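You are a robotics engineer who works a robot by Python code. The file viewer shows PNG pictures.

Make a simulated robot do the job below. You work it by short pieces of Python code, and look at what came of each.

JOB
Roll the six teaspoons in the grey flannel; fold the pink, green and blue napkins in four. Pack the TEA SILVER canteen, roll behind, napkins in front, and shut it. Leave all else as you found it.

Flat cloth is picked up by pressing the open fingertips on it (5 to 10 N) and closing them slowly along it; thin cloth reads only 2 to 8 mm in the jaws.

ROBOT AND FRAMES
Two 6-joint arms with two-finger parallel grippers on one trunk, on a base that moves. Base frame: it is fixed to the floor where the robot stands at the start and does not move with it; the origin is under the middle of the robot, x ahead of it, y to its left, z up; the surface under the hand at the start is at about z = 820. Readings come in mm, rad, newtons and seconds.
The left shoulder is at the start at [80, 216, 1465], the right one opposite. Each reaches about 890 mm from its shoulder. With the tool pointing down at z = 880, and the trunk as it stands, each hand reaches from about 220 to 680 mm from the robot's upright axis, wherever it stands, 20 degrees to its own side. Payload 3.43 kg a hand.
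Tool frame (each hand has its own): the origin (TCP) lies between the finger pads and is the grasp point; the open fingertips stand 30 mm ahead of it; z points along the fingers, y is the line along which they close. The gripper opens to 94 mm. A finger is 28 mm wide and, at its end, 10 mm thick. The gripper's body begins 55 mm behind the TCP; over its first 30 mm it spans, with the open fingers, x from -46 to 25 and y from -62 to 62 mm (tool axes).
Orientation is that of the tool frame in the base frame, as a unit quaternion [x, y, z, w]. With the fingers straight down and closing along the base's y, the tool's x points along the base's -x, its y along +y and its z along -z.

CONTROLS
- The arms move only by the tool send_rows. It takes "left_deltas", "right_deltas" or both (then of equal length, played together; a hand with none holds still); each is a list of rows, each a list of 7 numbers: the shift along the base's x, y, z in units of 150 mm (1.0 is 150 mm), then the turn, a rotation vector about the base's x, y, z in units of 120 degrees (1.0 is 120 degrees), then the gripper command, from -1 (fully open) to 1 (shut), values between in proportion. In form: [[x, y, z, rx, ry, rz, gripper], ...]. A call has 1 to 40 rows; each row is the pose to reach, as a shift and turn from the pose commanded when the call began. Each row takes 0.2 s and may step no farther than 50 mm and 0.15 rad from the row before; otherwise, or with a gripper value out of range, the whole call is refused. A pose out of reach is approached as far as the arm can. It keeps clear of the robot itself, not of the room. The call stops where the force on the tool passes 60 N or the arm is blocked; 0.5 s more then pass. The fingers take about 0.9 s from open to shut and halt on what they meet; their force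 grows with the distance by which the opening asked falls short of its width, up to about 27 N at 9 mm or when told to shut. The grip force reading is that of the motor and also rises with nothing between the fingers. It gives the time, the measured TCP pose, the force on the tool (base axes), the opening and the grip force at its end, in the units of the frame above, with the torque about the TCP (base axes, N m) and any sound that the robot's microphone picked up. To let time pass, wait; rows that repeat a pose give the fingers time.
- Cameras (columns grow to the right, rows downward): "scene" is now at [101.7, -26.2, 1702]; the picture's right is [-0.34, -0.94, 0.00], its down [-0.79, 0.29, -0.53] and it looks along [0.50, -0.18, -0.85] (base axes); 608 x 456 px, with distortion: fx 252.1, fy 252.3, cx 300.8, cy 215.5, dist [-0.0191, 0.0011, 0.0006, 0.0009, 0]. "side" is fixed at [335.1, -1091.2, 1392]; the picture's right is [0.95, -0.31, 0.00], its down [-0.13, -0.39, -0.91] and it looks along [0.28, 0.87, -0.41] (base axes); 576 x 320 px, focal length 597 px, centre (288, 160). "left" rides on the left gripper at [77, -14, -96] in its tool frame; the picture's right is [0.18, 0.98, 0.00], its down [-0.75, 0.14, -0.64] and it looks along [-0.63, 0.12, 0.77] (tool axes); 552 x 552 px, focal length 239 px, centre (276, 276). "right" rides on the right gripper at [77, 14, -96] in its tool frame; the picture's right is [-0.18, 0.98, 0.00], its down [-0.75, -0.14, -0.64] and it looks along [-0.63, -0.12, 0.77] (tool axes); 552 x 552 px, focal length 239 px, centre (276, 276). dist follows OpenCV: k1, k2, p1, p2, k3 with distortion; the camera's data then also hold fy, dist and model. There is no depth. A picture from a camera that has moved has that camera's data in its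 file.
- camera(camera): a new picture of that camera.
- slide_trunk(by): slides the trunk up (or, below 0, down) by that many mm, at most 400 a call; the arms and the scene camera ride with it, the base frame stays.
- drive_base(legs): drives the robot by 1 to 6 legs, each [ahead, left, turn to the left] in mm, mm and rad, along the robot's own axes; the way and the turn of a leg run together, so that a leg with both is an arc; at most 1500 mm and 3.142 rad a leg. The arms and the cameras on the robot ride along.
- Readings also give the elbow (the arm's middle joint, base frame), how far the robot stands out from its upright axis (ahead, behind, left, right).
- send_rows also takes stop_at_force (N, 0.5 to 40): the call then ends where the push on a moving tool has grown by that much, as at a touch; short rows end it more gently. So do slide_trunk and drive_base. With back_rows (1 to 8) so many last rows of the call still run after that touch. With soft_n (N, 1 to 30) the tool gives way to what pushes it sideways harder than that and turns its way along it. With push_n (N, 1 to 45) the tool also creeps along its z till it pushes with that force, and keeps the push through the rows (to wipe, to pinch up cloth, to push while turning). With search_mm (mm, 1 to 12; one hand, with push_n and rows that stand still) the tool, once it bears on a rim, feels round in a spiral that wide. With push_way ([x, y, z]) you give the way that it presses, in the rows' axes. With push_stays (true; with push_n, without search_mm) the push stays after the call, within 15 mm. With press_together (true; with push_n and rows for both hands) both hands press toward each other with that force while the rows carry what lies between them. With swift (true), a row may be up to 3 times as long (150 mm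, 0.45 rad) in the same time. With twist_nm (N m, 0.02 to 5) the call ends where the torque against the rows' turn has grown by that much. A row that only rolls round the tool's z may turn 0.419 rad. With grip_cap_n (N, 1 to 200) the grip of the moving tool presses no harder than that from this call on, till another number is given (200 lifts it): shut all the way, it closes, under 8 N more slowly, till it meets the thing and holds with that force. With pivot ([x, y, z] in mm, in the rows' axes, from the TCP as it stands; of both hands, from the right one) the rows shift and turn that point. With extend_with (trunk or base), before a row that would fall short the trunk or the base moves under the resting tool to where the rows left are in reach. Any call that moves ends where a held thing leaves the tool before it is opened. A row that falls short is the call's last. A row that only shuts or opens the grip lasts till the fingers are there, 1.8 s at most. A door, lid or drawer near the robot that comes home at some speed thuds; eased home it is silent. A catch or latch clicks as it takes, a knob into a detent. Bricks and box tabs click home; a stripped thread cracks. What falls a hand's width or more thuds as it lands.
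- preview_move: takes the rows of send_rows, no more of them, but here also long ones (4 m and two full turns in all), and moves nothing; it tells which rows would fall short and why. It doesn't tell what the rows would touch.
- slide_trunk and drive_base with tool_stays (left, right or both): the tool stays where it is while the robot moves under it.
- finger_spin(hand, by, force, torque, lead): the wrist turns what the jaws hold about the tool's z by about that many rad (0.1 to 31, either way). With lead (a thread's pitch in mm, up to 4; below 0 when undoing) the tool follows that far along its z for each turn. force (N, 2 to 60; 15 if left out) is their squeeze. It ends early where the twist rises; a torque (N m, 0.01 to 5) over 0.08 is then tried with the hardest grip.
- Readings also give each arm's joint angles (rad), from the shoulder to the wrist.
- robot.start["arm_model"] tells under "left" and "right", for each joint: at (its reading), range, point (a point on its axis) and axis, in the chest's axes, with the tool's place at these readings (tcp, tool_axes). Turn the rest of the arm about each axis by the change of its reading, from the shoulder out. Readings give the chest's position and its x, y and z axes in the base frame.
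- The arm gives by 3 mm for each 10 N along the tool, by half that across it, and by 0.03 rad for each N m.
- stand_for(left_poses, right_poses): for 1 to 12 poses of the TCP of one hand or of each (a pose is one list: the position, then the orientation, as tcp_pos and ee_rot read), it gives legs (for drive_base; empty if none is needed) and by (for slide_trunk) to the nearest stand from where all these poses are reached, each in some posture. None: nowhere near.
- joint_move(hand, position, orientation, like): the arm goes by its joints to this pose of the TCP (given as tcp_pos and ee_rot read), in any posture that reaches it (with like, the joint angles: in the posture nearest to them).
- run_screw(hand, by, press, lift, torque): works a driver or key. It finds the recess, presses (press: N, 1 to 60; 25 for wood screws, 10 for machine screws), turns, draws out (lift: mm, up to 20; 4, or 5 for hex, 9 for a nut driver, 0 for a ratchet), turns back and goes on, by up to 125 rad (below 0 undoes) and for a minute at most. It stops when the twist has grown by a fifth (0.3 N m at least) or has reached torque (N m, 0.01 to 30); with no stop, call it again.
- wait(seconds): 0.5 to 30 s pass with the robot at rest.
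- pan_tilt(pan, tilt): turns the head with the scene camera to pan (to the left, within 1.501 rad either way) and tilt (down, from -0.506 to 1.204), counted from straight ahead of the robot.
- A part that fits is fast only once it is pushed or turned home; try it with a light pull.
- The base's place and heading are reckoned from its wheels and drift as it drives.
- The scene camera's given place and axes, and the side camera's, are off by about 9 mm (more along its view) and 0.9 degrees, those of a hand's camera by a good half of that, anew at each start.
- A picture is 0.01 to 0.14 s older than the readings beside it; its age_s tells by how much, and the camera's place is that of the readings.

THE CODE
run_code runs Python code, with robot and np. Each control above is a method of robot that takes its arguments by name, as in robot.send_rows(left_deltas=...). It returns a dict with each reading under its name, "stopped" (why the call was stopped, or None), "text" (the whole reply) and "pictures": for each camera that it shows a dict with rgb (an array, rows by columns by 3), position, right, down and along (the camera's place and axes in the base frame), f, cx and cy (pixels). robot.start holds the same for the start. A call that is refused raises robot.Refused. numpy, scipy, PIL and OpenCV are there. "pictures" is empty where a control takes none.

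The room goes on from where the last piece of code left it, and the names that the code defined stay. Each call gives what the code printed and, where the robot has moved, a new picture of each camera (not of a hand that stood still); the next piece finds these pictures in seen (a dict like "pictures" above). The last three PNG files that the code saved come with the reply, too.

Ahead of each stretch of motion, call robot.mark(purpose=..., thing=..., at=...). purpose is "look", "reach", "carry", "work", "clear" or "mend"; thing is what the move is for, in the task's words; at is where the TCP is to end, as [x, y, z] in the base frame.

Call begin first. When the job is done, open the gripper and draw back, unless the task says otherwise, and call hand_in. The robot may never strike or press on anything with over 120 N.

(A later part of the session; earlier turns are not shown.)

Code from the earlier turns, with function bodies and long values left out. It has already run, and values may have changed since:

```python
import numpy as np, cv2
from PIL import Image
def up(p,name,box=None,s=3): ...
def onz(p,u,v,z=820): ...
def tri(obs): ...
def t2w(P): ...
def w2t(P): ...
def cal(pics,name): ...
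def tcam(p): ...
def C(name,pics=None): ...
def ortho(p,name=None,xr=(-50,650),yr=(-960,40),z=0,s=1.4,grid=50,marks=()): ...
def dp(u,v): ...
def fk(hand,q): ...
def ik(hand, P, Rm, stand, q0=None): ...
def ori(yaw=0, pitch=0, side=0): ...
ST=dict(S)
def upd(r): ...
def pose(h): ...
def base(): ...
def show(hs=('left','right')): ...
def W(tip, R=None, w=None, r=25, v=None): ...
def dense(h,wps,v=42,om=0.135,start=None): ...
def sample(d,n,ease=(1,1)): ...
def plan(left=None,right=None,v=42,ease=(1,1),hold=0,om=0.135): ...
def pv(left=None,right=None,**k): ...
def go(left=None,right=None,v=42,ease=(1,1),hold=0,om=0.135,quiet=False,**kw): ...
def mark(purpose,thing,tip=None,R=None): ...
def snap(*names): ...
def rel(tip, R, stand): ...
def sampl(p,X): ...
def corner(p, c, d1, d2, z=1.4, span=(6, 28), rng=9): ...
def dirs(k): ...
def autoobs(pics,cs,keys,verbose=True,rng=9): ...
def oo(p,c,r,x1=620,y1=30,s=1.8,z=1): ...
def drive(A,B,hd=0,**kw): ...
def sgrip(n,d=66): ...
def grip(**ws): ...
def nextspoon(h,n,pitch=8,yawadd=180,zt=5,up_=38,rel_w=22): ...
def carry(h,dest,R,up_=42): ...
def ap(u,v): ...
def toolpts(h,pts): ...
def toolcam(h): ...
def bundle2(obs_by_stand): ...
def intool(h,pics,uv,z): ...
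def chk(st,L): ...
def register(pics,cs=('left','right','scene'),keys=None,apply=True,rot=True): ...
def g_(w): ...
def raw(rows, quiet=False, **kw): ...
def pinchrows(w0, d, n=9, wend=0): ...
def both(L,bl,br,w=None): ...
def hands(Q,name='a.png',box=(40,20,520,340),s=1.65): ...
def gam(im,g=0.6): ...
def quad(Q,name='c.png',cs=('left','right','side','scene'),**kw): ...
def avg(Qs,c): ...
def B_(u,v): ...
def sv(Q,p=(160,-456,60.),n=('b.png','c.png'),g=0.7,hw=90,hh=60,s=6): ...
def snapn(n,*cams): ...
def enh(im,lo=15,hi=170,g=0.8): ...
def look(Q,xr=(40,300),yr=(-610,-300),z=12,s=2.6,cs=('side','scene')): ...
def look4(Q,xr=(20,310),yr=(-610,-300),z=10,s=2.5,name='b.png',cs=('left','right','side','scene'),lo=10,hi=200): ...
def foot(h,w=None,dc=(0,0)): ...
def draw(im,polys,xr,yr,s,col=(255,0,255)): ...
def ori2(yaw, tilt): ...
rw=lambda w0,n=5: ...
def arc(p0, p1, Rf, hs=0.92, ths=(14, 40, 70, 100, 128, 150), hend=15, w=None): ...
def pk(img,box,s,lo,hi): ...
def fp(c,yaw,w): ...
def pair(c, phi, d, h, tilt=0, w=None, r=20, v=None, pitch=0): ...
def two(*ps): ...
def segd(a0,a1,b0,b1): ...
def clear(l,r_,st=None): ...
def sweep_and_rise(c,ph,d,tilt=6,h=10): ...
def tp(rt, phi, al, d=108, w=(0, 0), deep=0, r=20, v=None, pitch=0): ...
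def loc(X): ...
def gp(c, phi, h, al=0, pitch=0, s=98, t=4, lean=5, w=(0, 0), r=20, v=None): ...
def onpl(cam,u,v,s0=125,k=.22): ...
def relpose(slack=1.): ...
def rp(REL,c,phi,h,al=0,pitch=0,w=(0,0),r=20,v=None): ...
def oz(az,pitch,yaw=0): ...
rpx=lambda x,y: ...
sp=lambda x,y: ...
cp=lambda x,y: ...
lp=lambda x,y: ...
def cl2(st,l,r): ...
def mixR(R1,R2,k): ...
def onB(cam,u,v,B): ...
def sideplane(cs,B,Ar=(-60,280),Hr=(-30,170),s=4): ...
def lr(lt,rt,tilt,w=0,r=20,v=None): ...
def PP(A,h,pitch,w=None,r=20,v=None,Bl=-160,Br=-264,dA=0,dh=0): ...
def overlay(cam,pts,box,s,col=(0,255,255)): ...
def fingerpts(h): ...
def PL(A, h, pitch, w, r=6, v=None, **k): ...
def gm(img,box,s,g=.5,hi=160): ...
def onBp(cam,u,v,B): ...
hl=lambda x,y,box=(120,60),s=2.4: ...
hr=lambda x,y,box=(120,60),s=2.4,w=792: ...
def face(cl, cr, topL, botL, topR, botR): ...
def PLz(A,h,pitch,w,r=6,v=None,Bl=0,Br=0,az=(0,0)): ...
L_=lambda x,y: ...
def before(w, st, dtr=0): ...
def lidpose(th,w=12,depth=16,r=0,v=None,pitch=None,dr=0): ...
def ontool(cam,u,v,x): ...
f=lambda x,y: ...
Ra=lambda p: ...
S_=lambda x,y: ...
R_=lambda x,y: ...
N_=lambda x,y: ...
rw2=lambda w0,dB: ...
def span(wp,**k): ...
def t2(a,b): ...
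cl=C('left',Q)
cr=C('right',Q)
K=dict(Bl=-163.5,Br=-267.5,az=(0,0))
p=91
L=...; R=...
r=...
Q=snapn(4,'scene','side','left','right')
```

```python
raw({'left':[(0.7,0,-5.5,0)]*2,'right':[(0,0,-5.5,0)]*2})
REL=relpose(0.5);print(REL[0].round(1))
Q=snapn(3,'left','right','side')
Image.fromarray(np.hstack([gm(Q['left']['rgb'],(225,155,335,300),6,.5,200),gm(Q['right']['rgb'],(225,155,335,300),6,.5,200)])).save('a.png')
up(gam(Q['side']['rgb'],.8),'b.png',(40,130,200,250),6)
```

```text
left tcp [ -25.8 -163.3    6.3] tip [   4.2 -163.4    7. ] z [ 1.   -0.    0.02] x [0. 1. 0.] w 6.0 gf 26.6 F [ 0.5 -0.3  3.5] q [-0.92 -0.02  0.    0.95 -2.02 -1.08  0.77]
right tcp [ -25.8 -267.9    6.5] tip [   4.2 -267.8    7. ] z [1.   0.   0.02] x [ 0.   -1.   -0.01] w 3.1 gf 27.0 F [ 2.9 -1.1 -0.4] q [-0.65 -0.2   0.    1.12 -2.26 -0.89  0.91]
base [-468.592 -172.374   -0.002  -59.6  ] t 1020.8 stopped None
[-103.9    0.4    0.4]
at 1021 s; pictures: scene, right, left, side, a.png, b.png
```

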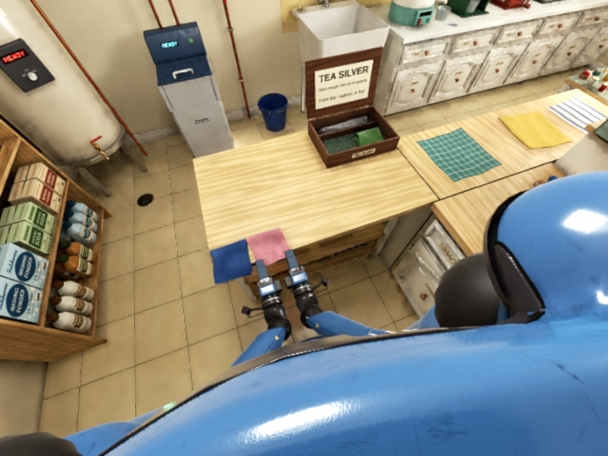

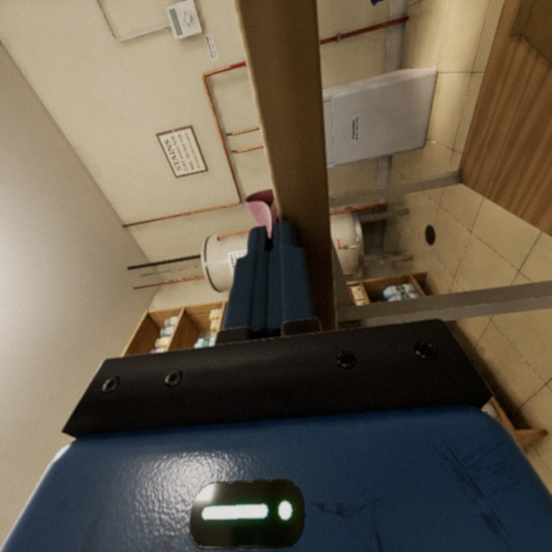

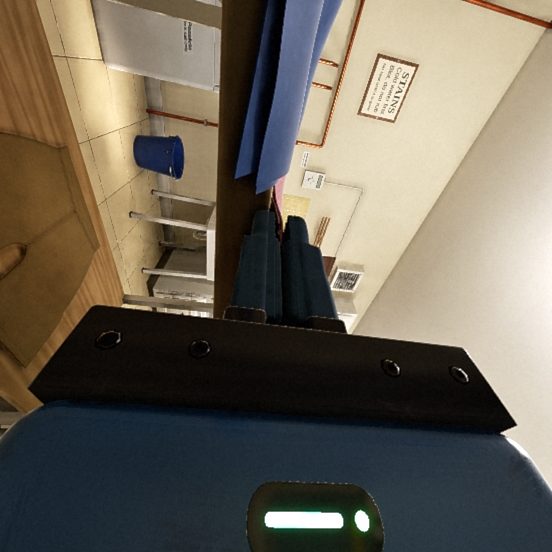

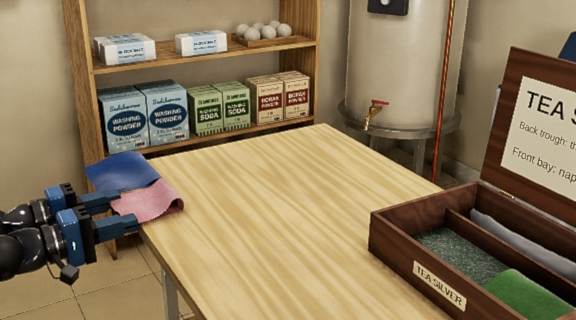

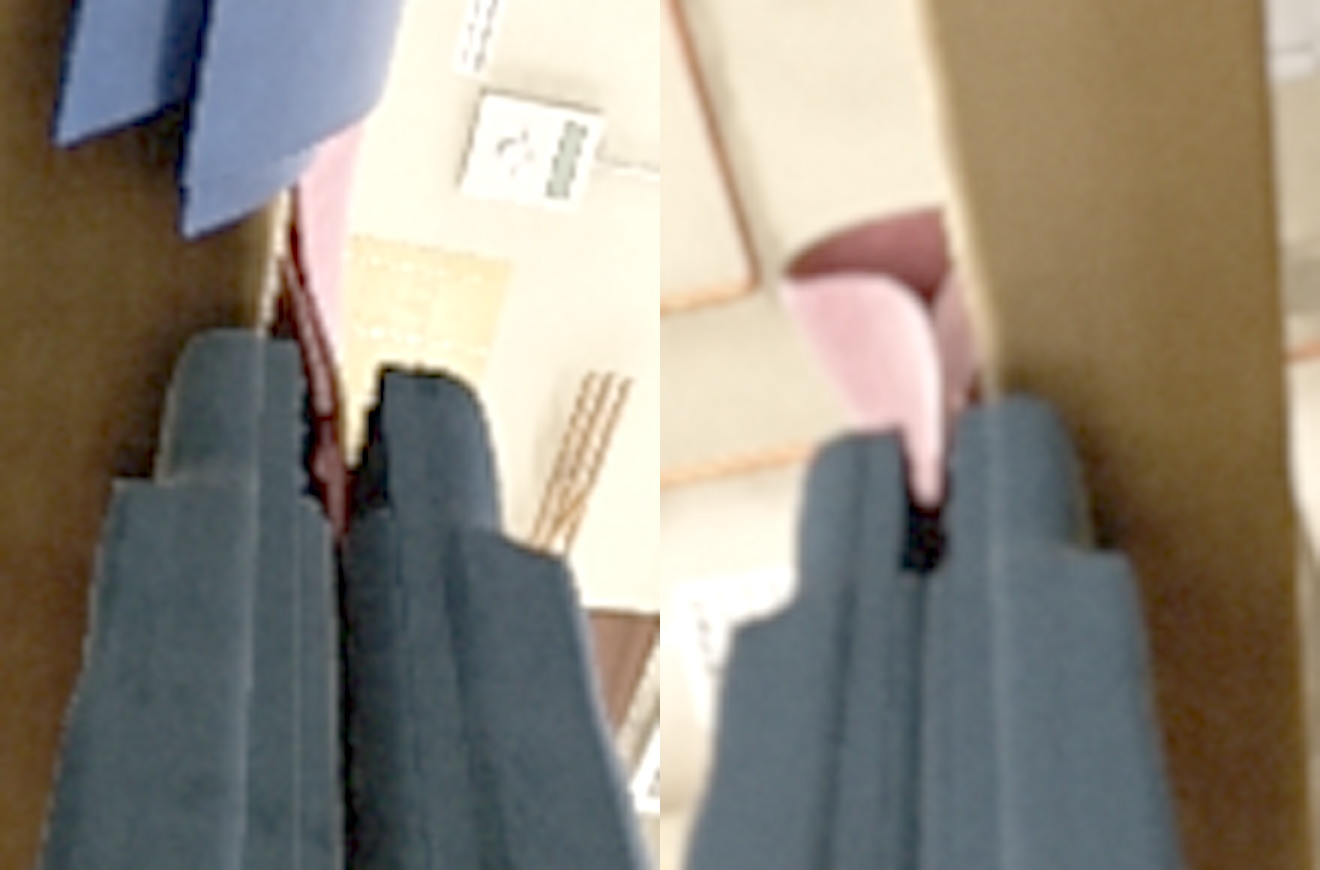

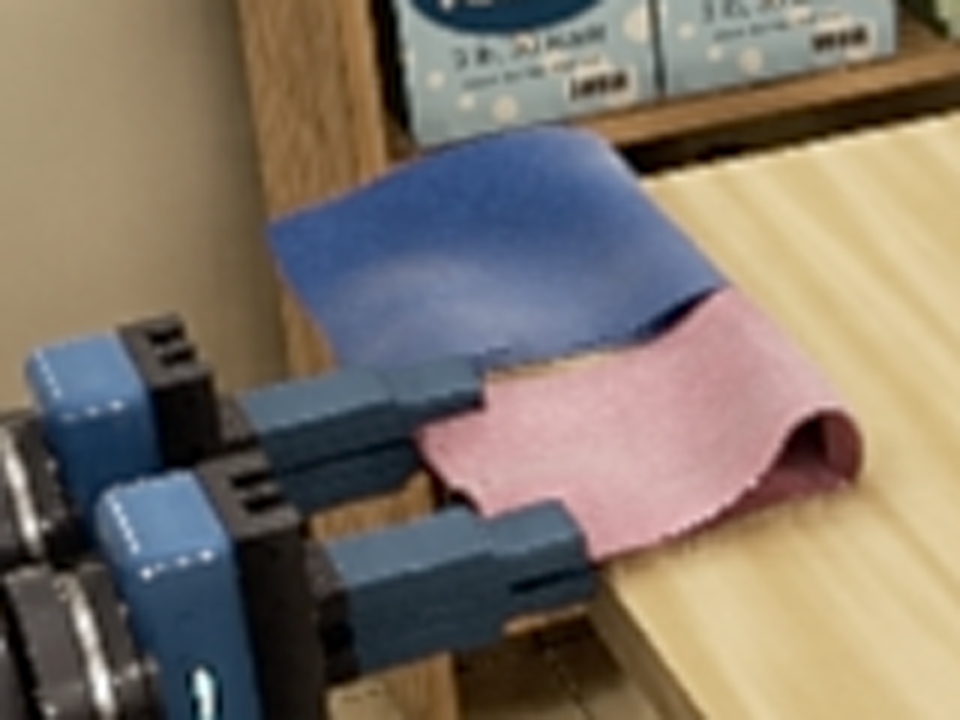

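```python
st=(-184,-578,-0.03)
tl,tr=[before(w,st) for w in rp(REL,(440,-648),1.0,212,0,26)]
print(tl['tip'].round(),tr['tip'].round())
Bc=-215.6
a=two(rp(REL,(3,Bc-2),0,17,0,89,r=4,v=6),rp(REL,(20,Bc-12),0,70,0,70,r=25,v=20),rp(REL,(68,Bc-18),0,145,0,48,r=40,v=26))
L,R=a[0]+[tl],a[1]+[tr]
r=pv(L,R,v=30);inf=span((L,R),v=30)
if 'every row' in r['text']:
    mark('carry','pink napkin',(390,-648,28))
    r=go(L,R,v=30)
Q=snapn(3,'scene','side','left','right')
Image.fromarray(np.hstack([gm(Q['left']['rgb'],(170,110,390,340),3.3,.7,230),gm(Q['right']['rgb'],(170,110,390,340),3.3,.7,230)])).save('a.png')
up(Q['side']['rgb'],'b.png',(60,30,380,260),3)
```

```text
[ 156. -173.  212.] [ 158. -277.  212.]
15 rows: every row is in reach
[104.4 104.2 104.  104.  104.  104.  104.1 104.1 104.1 104.1 104.1 104.1 104.1 104.1 104.1]
["left joints allow a turn about the tool's z of: [1.745, -2.618]", "right joints allow a turn about the tool's z of: [2.443, -1.571]"]
left tcp [ 143.4 -173.1  239. ] tip [ 156.6 -172.9  212.1] z [ 0.44  0.01 -0.9 ] x [-0.01  1.    0.  ] w 3.1 gf 27.1 F [-0.9 -0.5  1.2] q [-0.46  0.49  0.    1.65 -0.2  -1.72 -1.18]
right tcp [ 145.3 -277.3  238.5] tip [ 158.3 -277.2  211.5] z [ 0.43  0.   -0.9 ] x [ 0.01 -1.    0.  ] w 3.1 gf 27.2 F [ 0.5 -0.  -0.2] q [-0.24  0.41  0.    1.78 -0.1  -1.75 -1.38]
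base [-468.592 -172.374   -0.002  -59.6  ] t 1024.4 stopped None
at 1025 s; pictures: scene, right, left, side, a.png, b.png
```

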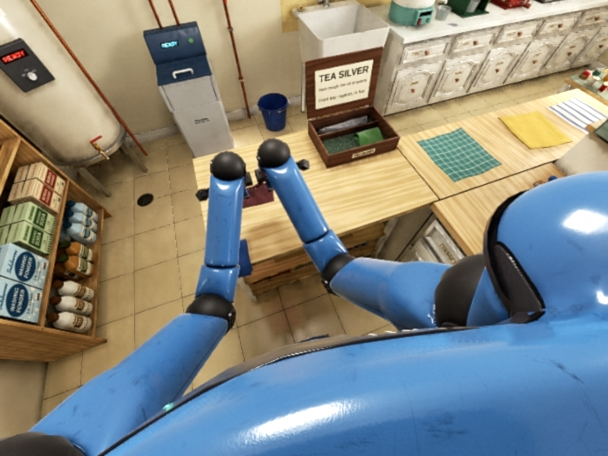

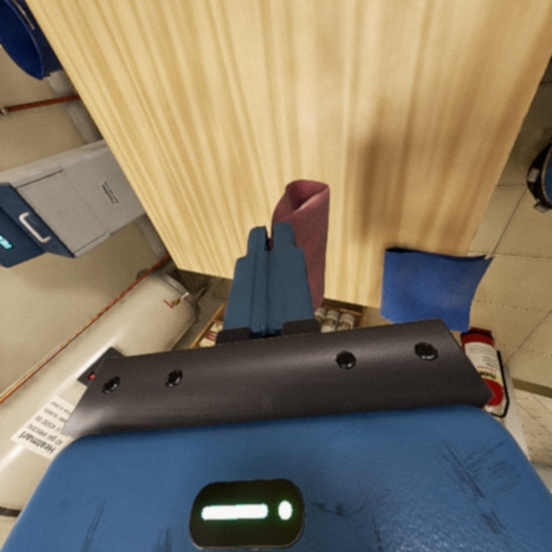

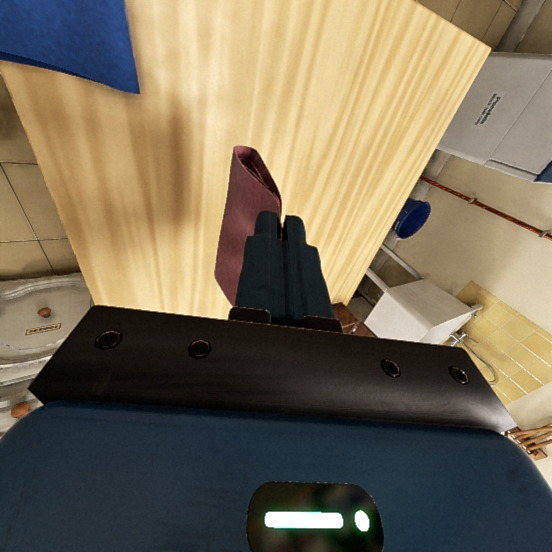

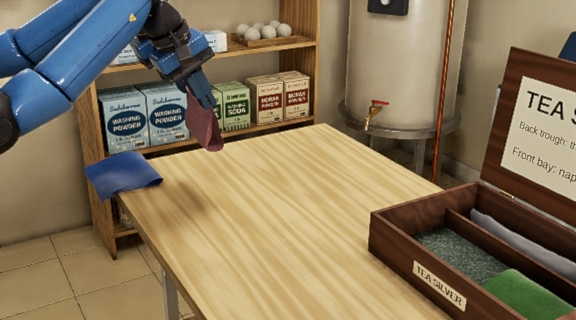

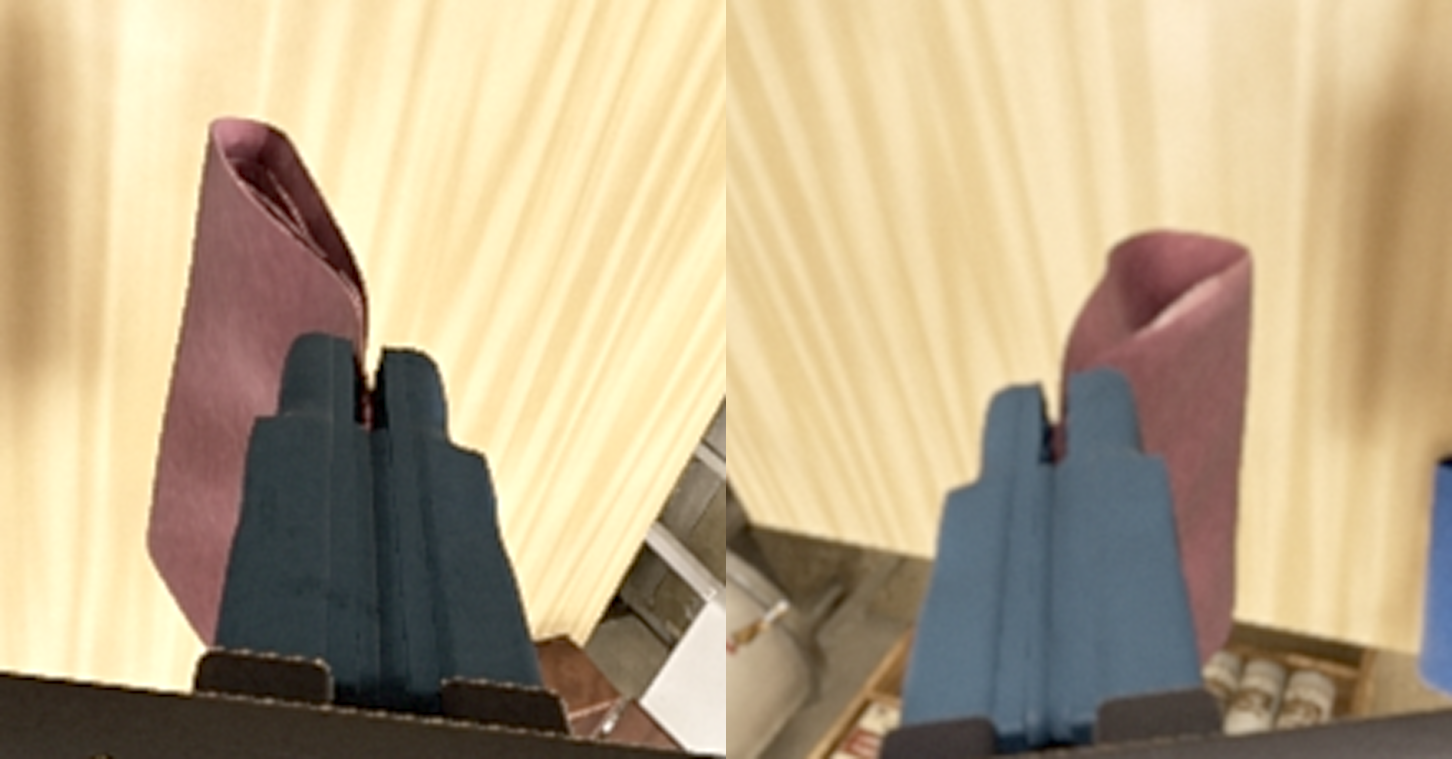

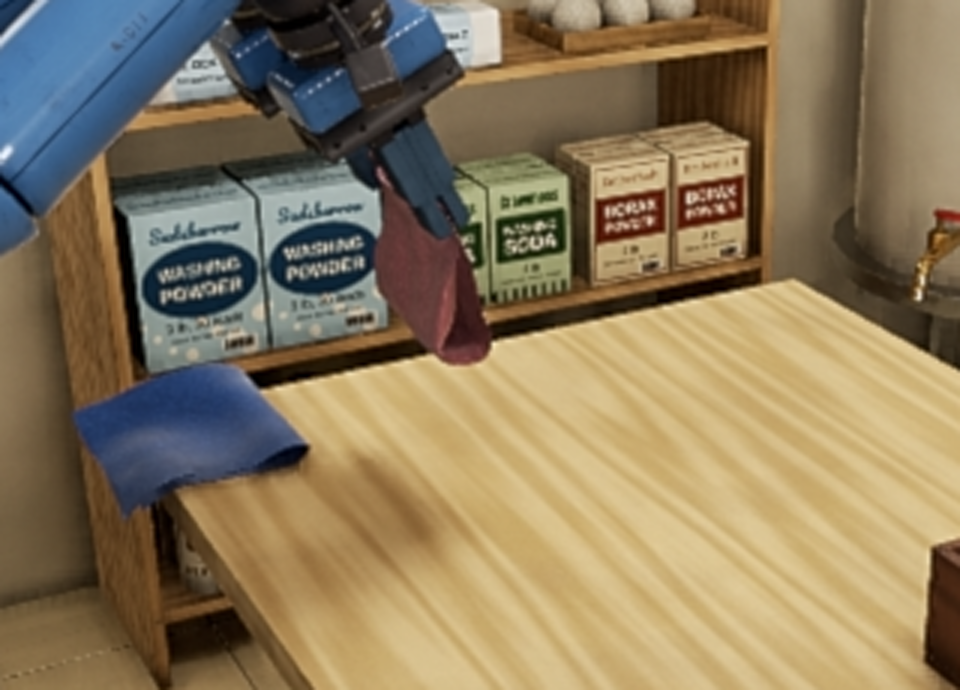

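```python
cl=C('left',Q);cr=C('right',Q);cs=C('side',Q)
X,e=tri([(cr,170+(1170-726)/3.3,110+231/3.3),(cs,60+466/3,30+364/3)]);print('right bottom',X.round(1),e)
if X[2]>92:
    r=drive(*st)
    Q=snapn(3,'scene','side','left','right')
    hands(Q,'a.png',box=(0,0,552,400),s=1.4)
    up(Q['side']['rgb'],'b.png',(300,100,576,320),3)
```

```text
right bottom [ 165.4 -280.8  121.2] [array([6.2, 1. ]), array([ 2.7, -0.9])]
[]
left tcp [ 425.9 -591.7  239.4] tip [ 439.1 -592.   212.5] z [ 0.44 -0.01 -0.9 ] x [0.02 1.   0.  ] w 3.1 gf 27.9 F [ 0.2 -0.6  0.7] q [-0.46  0.49  0.    1.65 -0.2  -1.72 -1.18]
right tcp [ 424.3 -695.7  239.1] tip [ 437.3 -696.   212.1] z [ 0.44 -0.01 -0.9 ] x [-0.02 -1.    0.  ] w 3.1 gf 27.2 F [ 1.8 -0.9 -1.1] q [-0.25  0.41  0.    1.78 -0.1  -1.75 -1.38]
base [-183.517 -570.038   -0.032  -59.6  ] t 1028.2 stopped None
at 1029 s; pictures: scene, right, left, side, a.png, b.png
```

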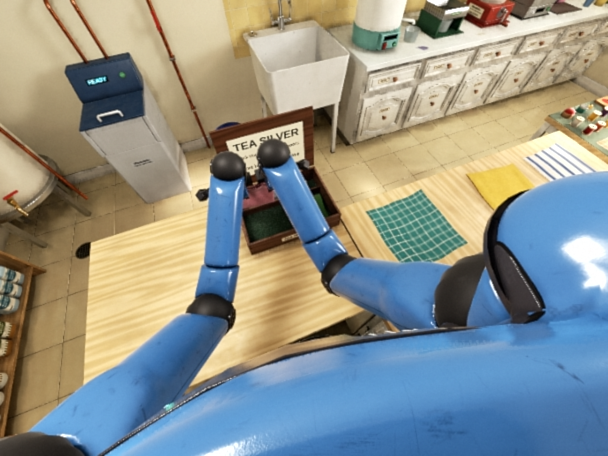

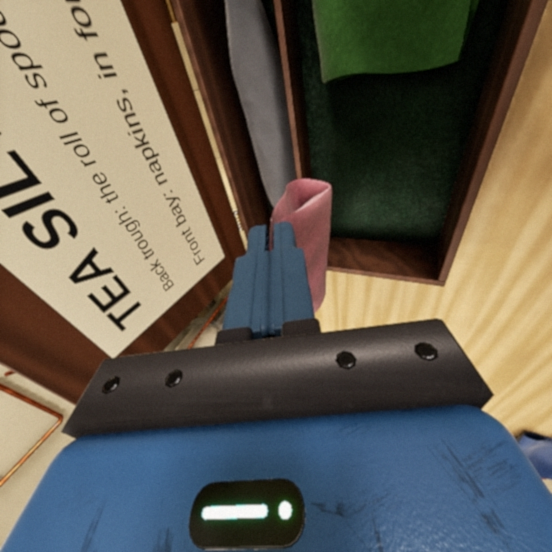

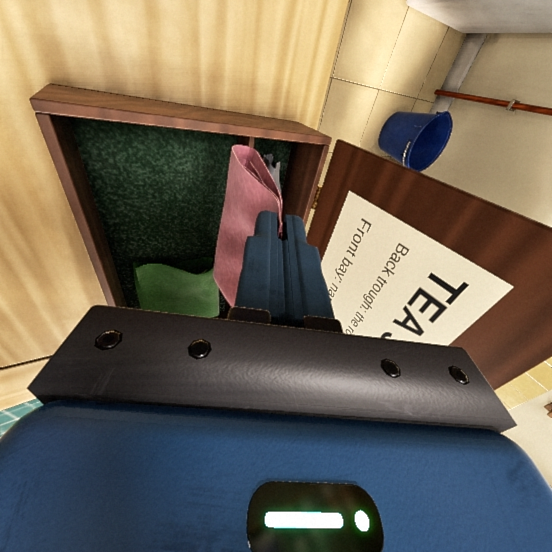

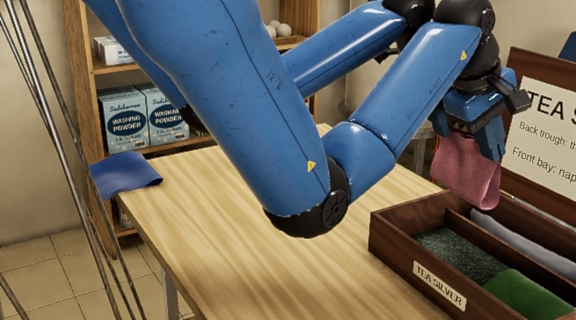

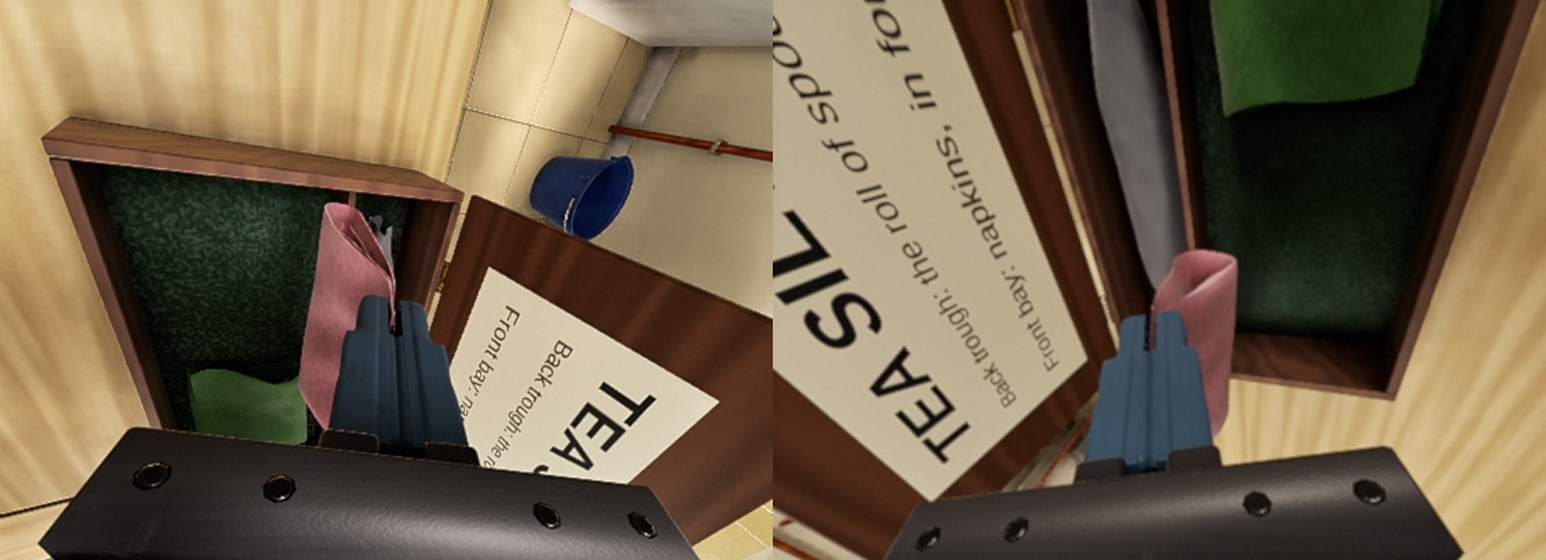

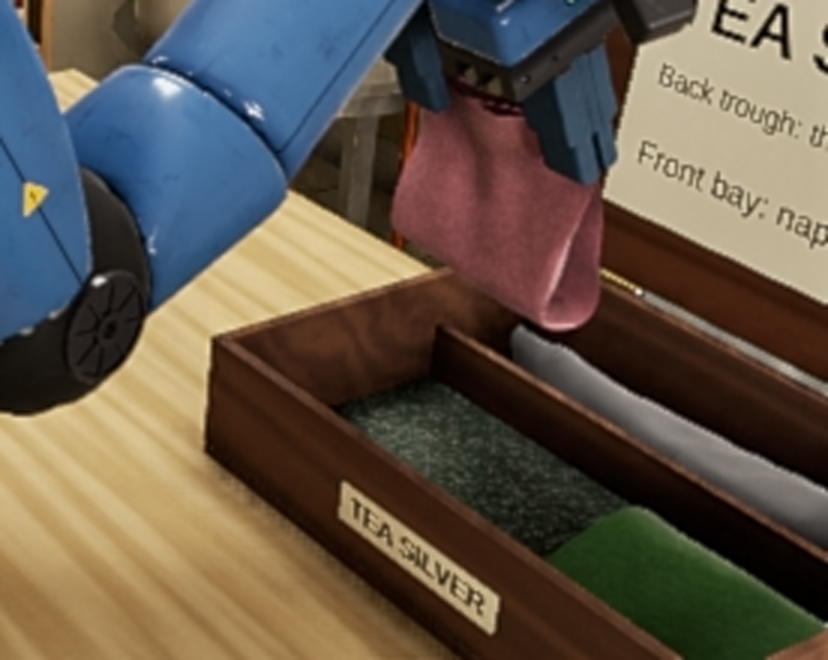

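```python
cl=C('left',Q);cr=C('right',Q);cs=C('side',Q)
print('outer FL top',tri([(cl,30,99),(cr,444,286)]))
print('inner FL top',tri([(cl,49,114),(cr,438,280)]))
print('L front inner top',[onz(cl,*u,77).round(1) for u in[(49,114),(88,213),(123,303)]])
print('R front inner top',[onz(cr,*u,77).round(1) for u in[(438,280),(480,150),(527,5)]])
print('L left wall inner top',[onz(cl,*u,77).round(1) for u in[(150,125),(250,138)]])
print('R divider near top',[onz(cr,*u,45).round(1) for u in[(302,175),(281,5)]])
print('bottom L',tri([(cl,233,147),(cs,300+393/3,100+230/3)]),'bottom R',tri([(cr,331,184),(cs,300+545/3,100+325/3)]), tri([(cl,214,274),(cr,331,184)]))
print('green corners',tri([(cl,135,266),(cr,460,60)]))
```

```text
outer FL top (array([ 319.578, -560.6  ,   76.893]), [array([-0.1, -0. ]), array([-0.1, -0. ])])
inner FL top (array([ 326.577, -568.158,   76.702]), [array([0., 0.]), array([0., 0.])])
L front inner top [array([ 326.6, -568.1,   77. ]), array([ 328.1, -641.8,   77. ]), array([ 329.9, -759.8,   77. ])]
R front inner top [array([ 326.6, -568.4,   77. ]), array([ 324.7, -701.8,   77. ]), array([ 323.6, -776.6,   77. ])]
L left wall inner top [array([ 388.4, -569.2,   77. ]), array([ 474. , -572.4,   77. ])]
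R divider near top [array([ 484.2, -680.2,   45. ]), array([ 482.7, -818.9,   45. ])]
bottom L (array([ 441.126, -569.154,  121.978]), [array([-1.3, -1.2]), array([ 0.7, -0.2])]) bottom R (array([ 425.657, -698.446,  124.809]), [array([0.6, 0.9]), array([0.6, 0.2])]) (array([ 427.442, -697.819,  121.292]), [array([-0.3, -0. ]), array([-0.3,  0. ])])
green corners (array([ 345.941, -754.505,   15.369]), [array([-0.5,  0.1]), array([-0.9,  0.2])])
at 1029 s; pictures: none, as the robot has not moved
```

```python
Bc=-662;ph=1.0
mark('carry','pink napkin',(386,Bc,29),ori(-90,23))
wp=two(rp(REL,(448,Bc),ph,172,0,26,r=20,v=22),rp(REL,(453,Bc),ph,103,0,26,r=12,v=22),rp(REL,(439,Bc),ph,80,0,26,r=14,v=16),rp(REL,(411,Bc),ph,52,0,24,r=14,v=16),rp(REL,(385,Bc),ph,29,0,23,v=12))
r=pv(*wp)
if 'every row' in r['text']:
    r=go(*wp)
Q=snapn(4,'scene','side','left','right')
Image.fromarray(np.hstack([gm(Q['left']['rgb'],(130,90,450,340),2.4,.55,160),gm(Q['right']['rgb'],(110,90,430,340),2.4,.55,160)])).save('a.png')
Image.fromarray(gm(Q['scene']['rgb'],(220,150,360,260),7,.6,200)).save('b.png')
```

```text
14 rows: every row is in reach
["left joints allow a turn about the tool's z of: [1.92, -2.618]", "right joints allow a turn about the tool's z of: [2.443, -1.571]"]
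left tcp [ 375.  -611.4   56.6] tip [ 386.7 -611.5   29. ] z [ 0.39 -0.   -0.92] x [0.01 1.   0.  ] w 3.4 gf 27.1 F [ 0.4 -0.3  1.9] q [-0.53  0.31  0.    1.36 -0.22 -1.33 -1.  ]
right tcp [ 373.9 -715.6   56.6] tip [ 385.4 -715.7   28.9] z [ 0.38 -0.   -0.92] x [-0.02 -1.   -0.01] w 3.1 gf 26.7 F [ 2.1 -0.2  2.5] q [-0.22  0.16  0.    1.56 -0.07 -1.34 -1.36]
base [-183.461 -570.255   -0.032  -59.6  ] t 1031.9 stopped None
at 1032 s; pictures: scene, right, left, side, a.png, b.png
```

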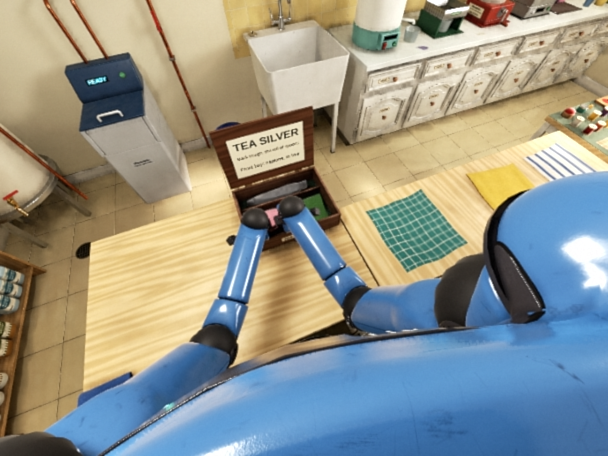

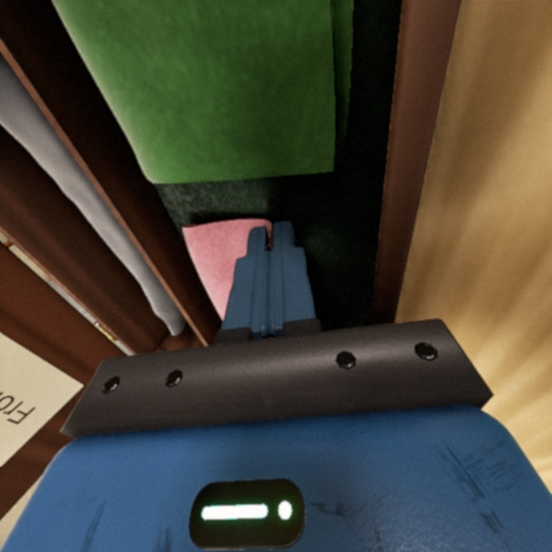

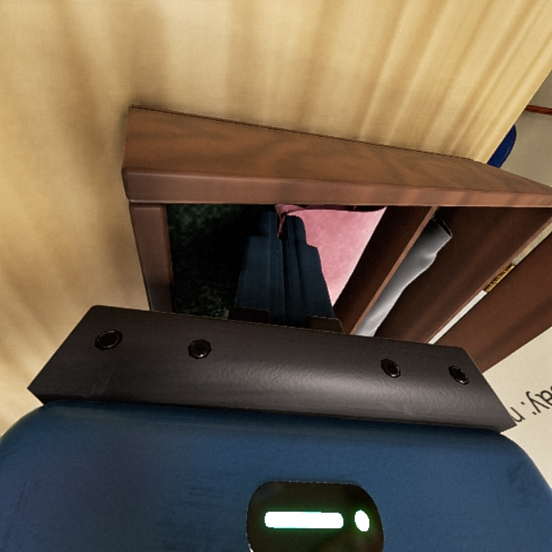

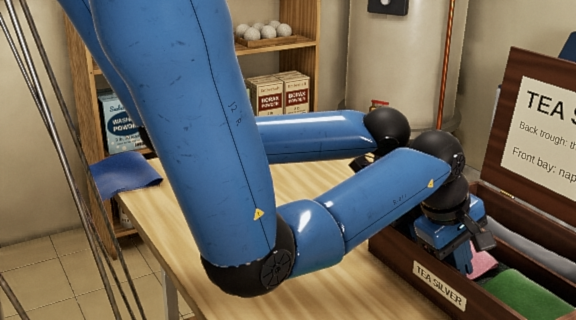

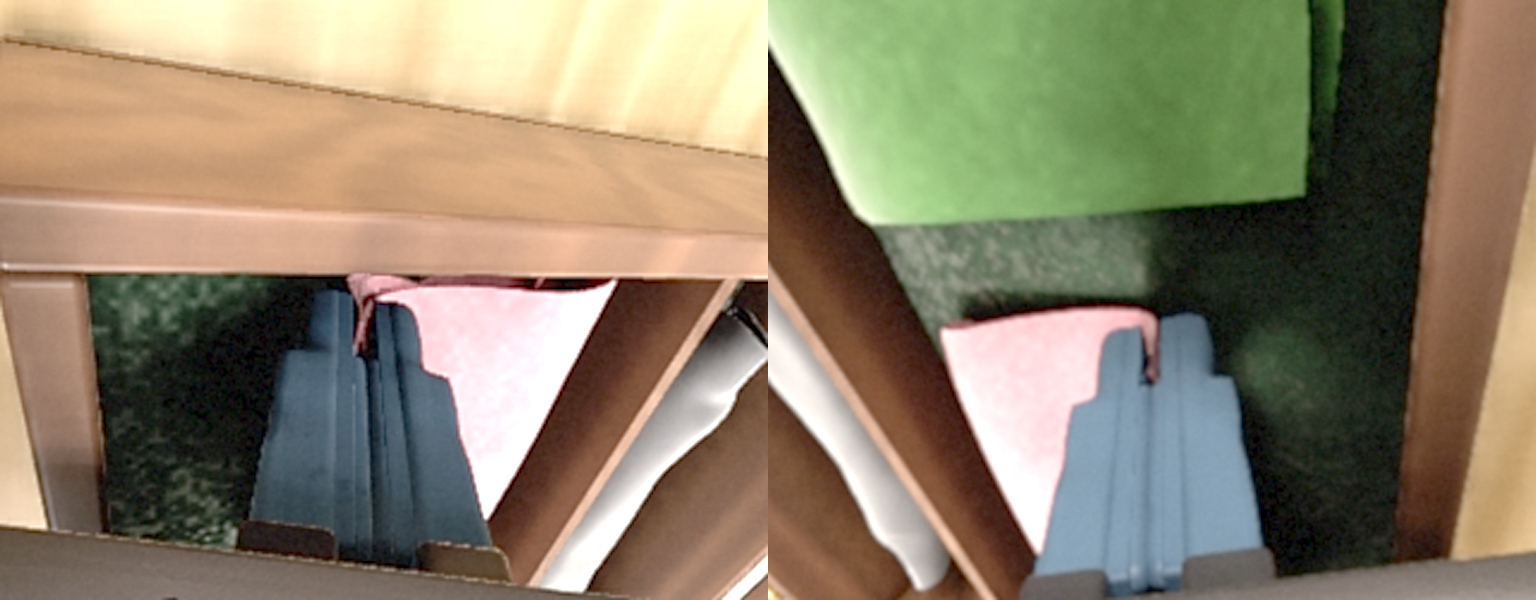

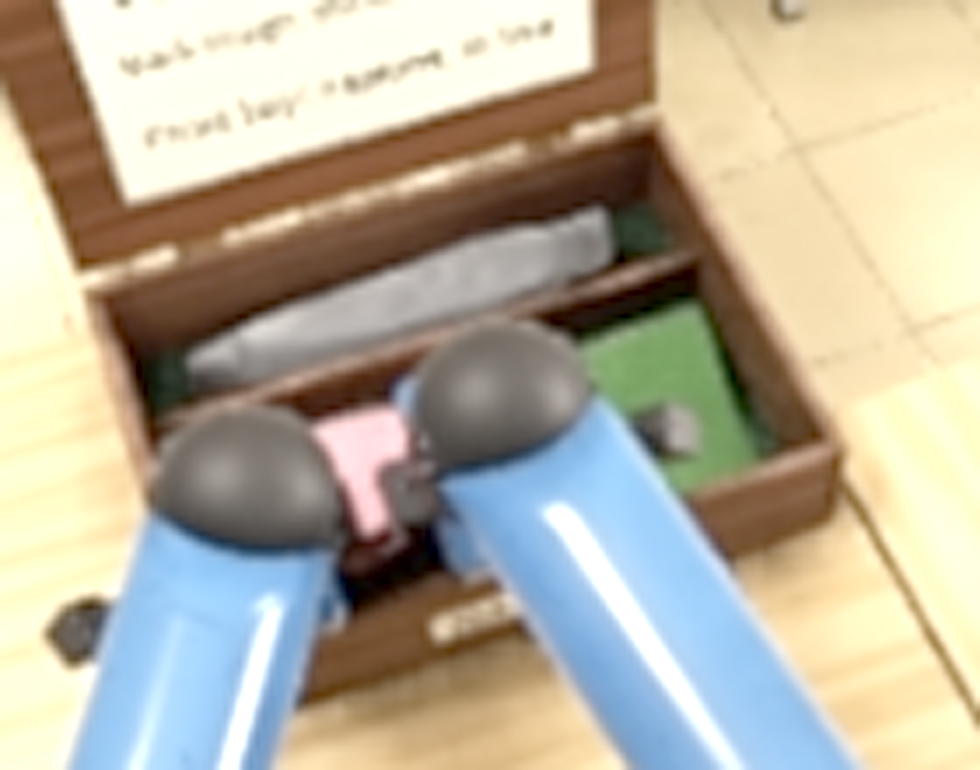

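```python
mark('clear','pink napkin',(346,Bc,122),ori(-90,24))
go(*two(rp(REL,(385.5,Bc),ph,30,0,23,w=(22,22),r=0,v=3)),hold=2,quiet=True)
go(*two(rp(REL,(373.5,Bc),ph,56,0,23,w=(24,24),r=10,v=10),rp(REL,(346,Bc),ph,122,0,24,w=(30,30),v=25)))
Q=snapn(4,'scene','side','left','right')
Image.fromarray(np.hstack([gm(Q['left']['rgb'],(130,90,450,340),2.4,.65,200),gm(Q['right']['rgb'],(110,60,430,310),2.4,.65,200)])).save('a.png')
Image.fromarray(gm(Q['side']['rgb'],(396,190,576,320),6,.7,220)).save('b.png')
```

```text
['left_mean force: [0.38, -0.68, 1.15]', 'right_mean force: [1.8, 0.19, 0.04]', "left joints allow a turn about the tool's z of: [1.92, -2.618]", "right joints allow a turn about the tool's z of: [2.443, -1.571]"]
["left joints allow a turn about the tool's z of: [1.92, -2.618]", "right joints allow a turn about the tool's z of: [2.443, -1.571]"]
left tcp [ 333.4 -610.   149.1] tip [ 345.4 -610.4  121.6] z [ 0.4  -0.01 -0.92] x [ 0.03  1.   -0.  ] w 29.4 gf 0.0 F [-0.4 -0.3 -0.1] q [-0.58  0.24  0.    1.75 -0.22 -1.64 -1.03]
right tcp [ 333.2 -713.5  149.8] tip [ 345.2 -713.5  122.3] z [ 0.4  -0.   -0.92] x [-0.02 -1.   -0.01] w 28.1 gf 0.1 F [ 0.4 -1.   1.3] q [-0.25  0.1   0.    1.94 -0.09 -1.64 -1.36]
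base [-183.461 -570.255   -0.032  -59.7  ] t 1034.8 stopped None
at 1035 s; pictures: scene, right, left, side, a.png, b.png
```

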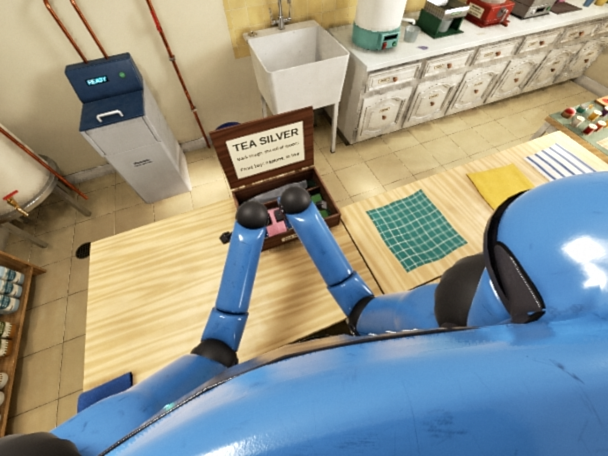

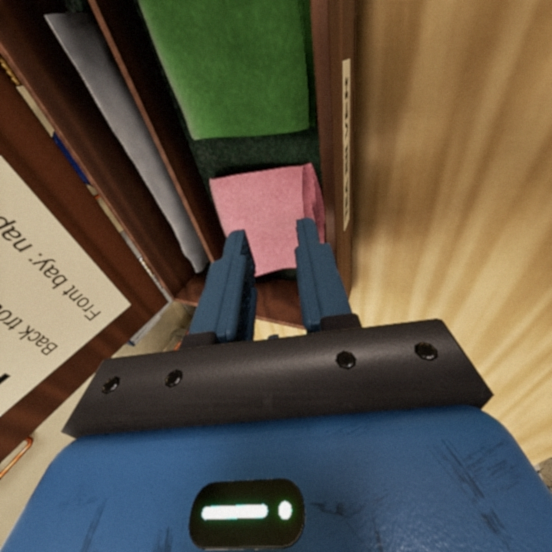

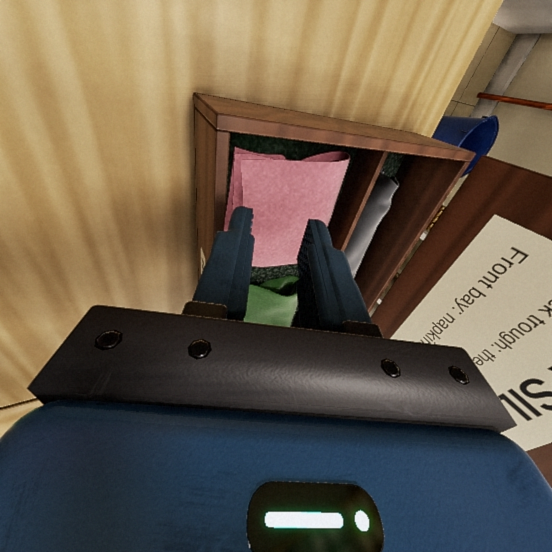

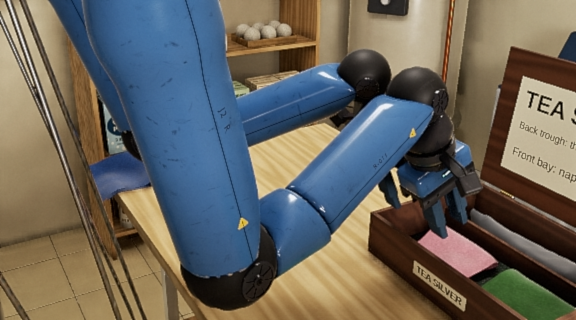

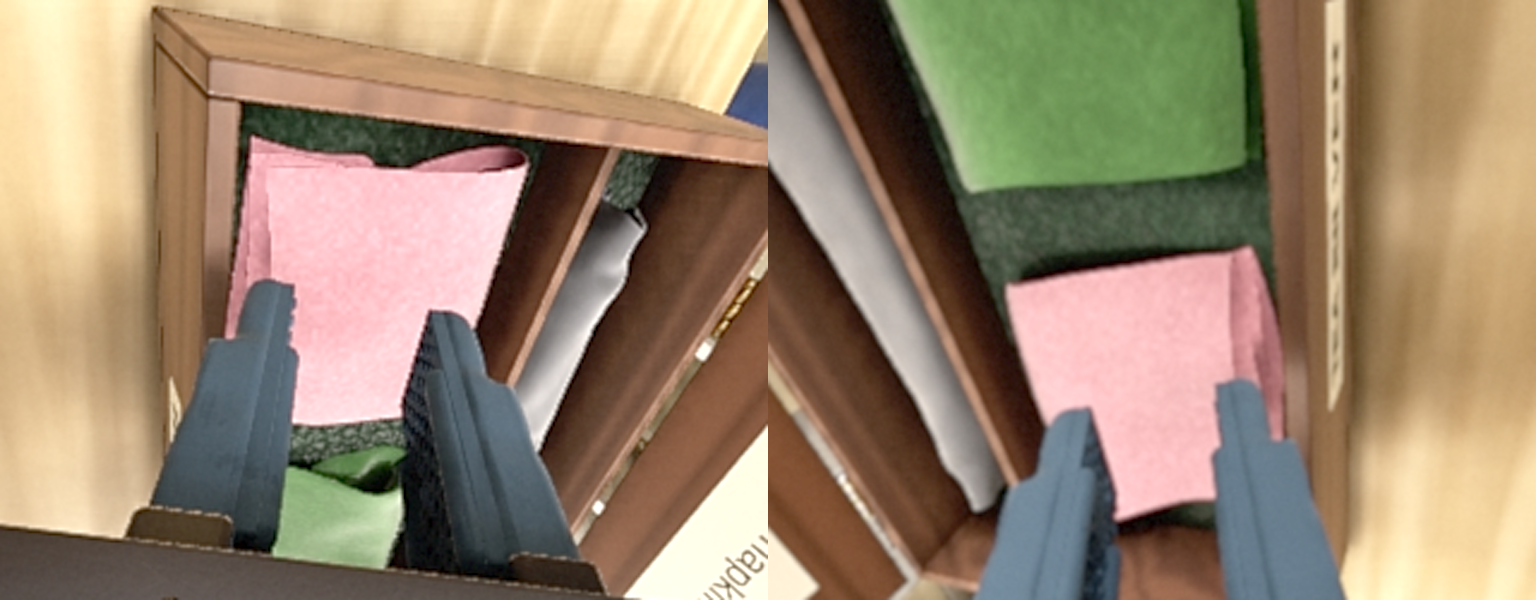

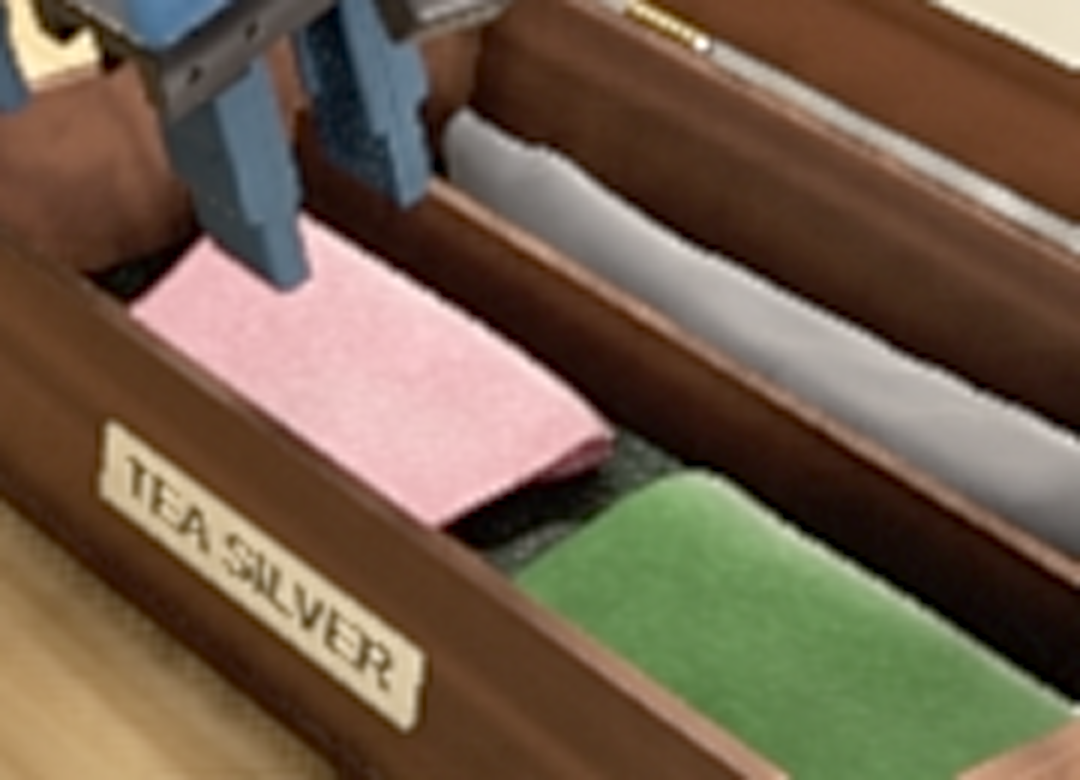

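```python
cl=C('left',Q);cr=C('right',Q);cs=C('side',Q)
Image.fromarray(np.hstack([gm(Q['left']['rgb'],(215,135,365,335),5,1.1,255),gm(Q['right']['rgb'],(185,100,335,300),5,1.1,255)])).save('a.png')
lp=lambda x,y:(130+x/2.4,90+y/2.4);rq=lambda x,y:(110+(x-768)/2.4,60+y/2.4)
print('pink left corners',[onz(cl,*lp(*p),z).round(1) for p,z in[((251,137),11),((252,152),13),((267,166),16)]])
print('pink left loop',[onz(cl,*lp(*p),z).round(1) for p,z in[((528,160),20),((480,172),27)]])
print('pink right',[onz(cr,*rq(*p),z).round(1) for p,z in[((1250,248),12),((1233,255),22),((1008,286),25)]])
print('pink far right',tri([(cr,*rq(1008,286)),(cs,396+612/6,190+436/6)]))
print('green far left top',tri([(cr,*rq(975,190)),(cs,396+690/6,190+471/6)]))
```

```text
pink left corners [array([ 351.5, -592.6,   11. ]), array([ 351.5, -596.9,   13. ]), array([ 356.5, -600.5,   16. ])]
pink left loop [array([ 470.7, -591.1,   20. ]), array([ 442.3, -595.1,   27. ])]
pink right [array([ 353. , -725.1,   12. ]), array([ 356.4, -726.3,   22. ]), array([ 460.8, -722.8,   25. ])]
pink far right (array([ 455.221, -723.961,   29.693]), [array([1.3, 0.3]), array([ 0.8, -0.3])])
green far left top (array([ 434.955, -764.119,   50.091]), [array([2.5, 0.5]), array([ 1.2, -0.6])])
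at 1035 s; pictures: a.png
```

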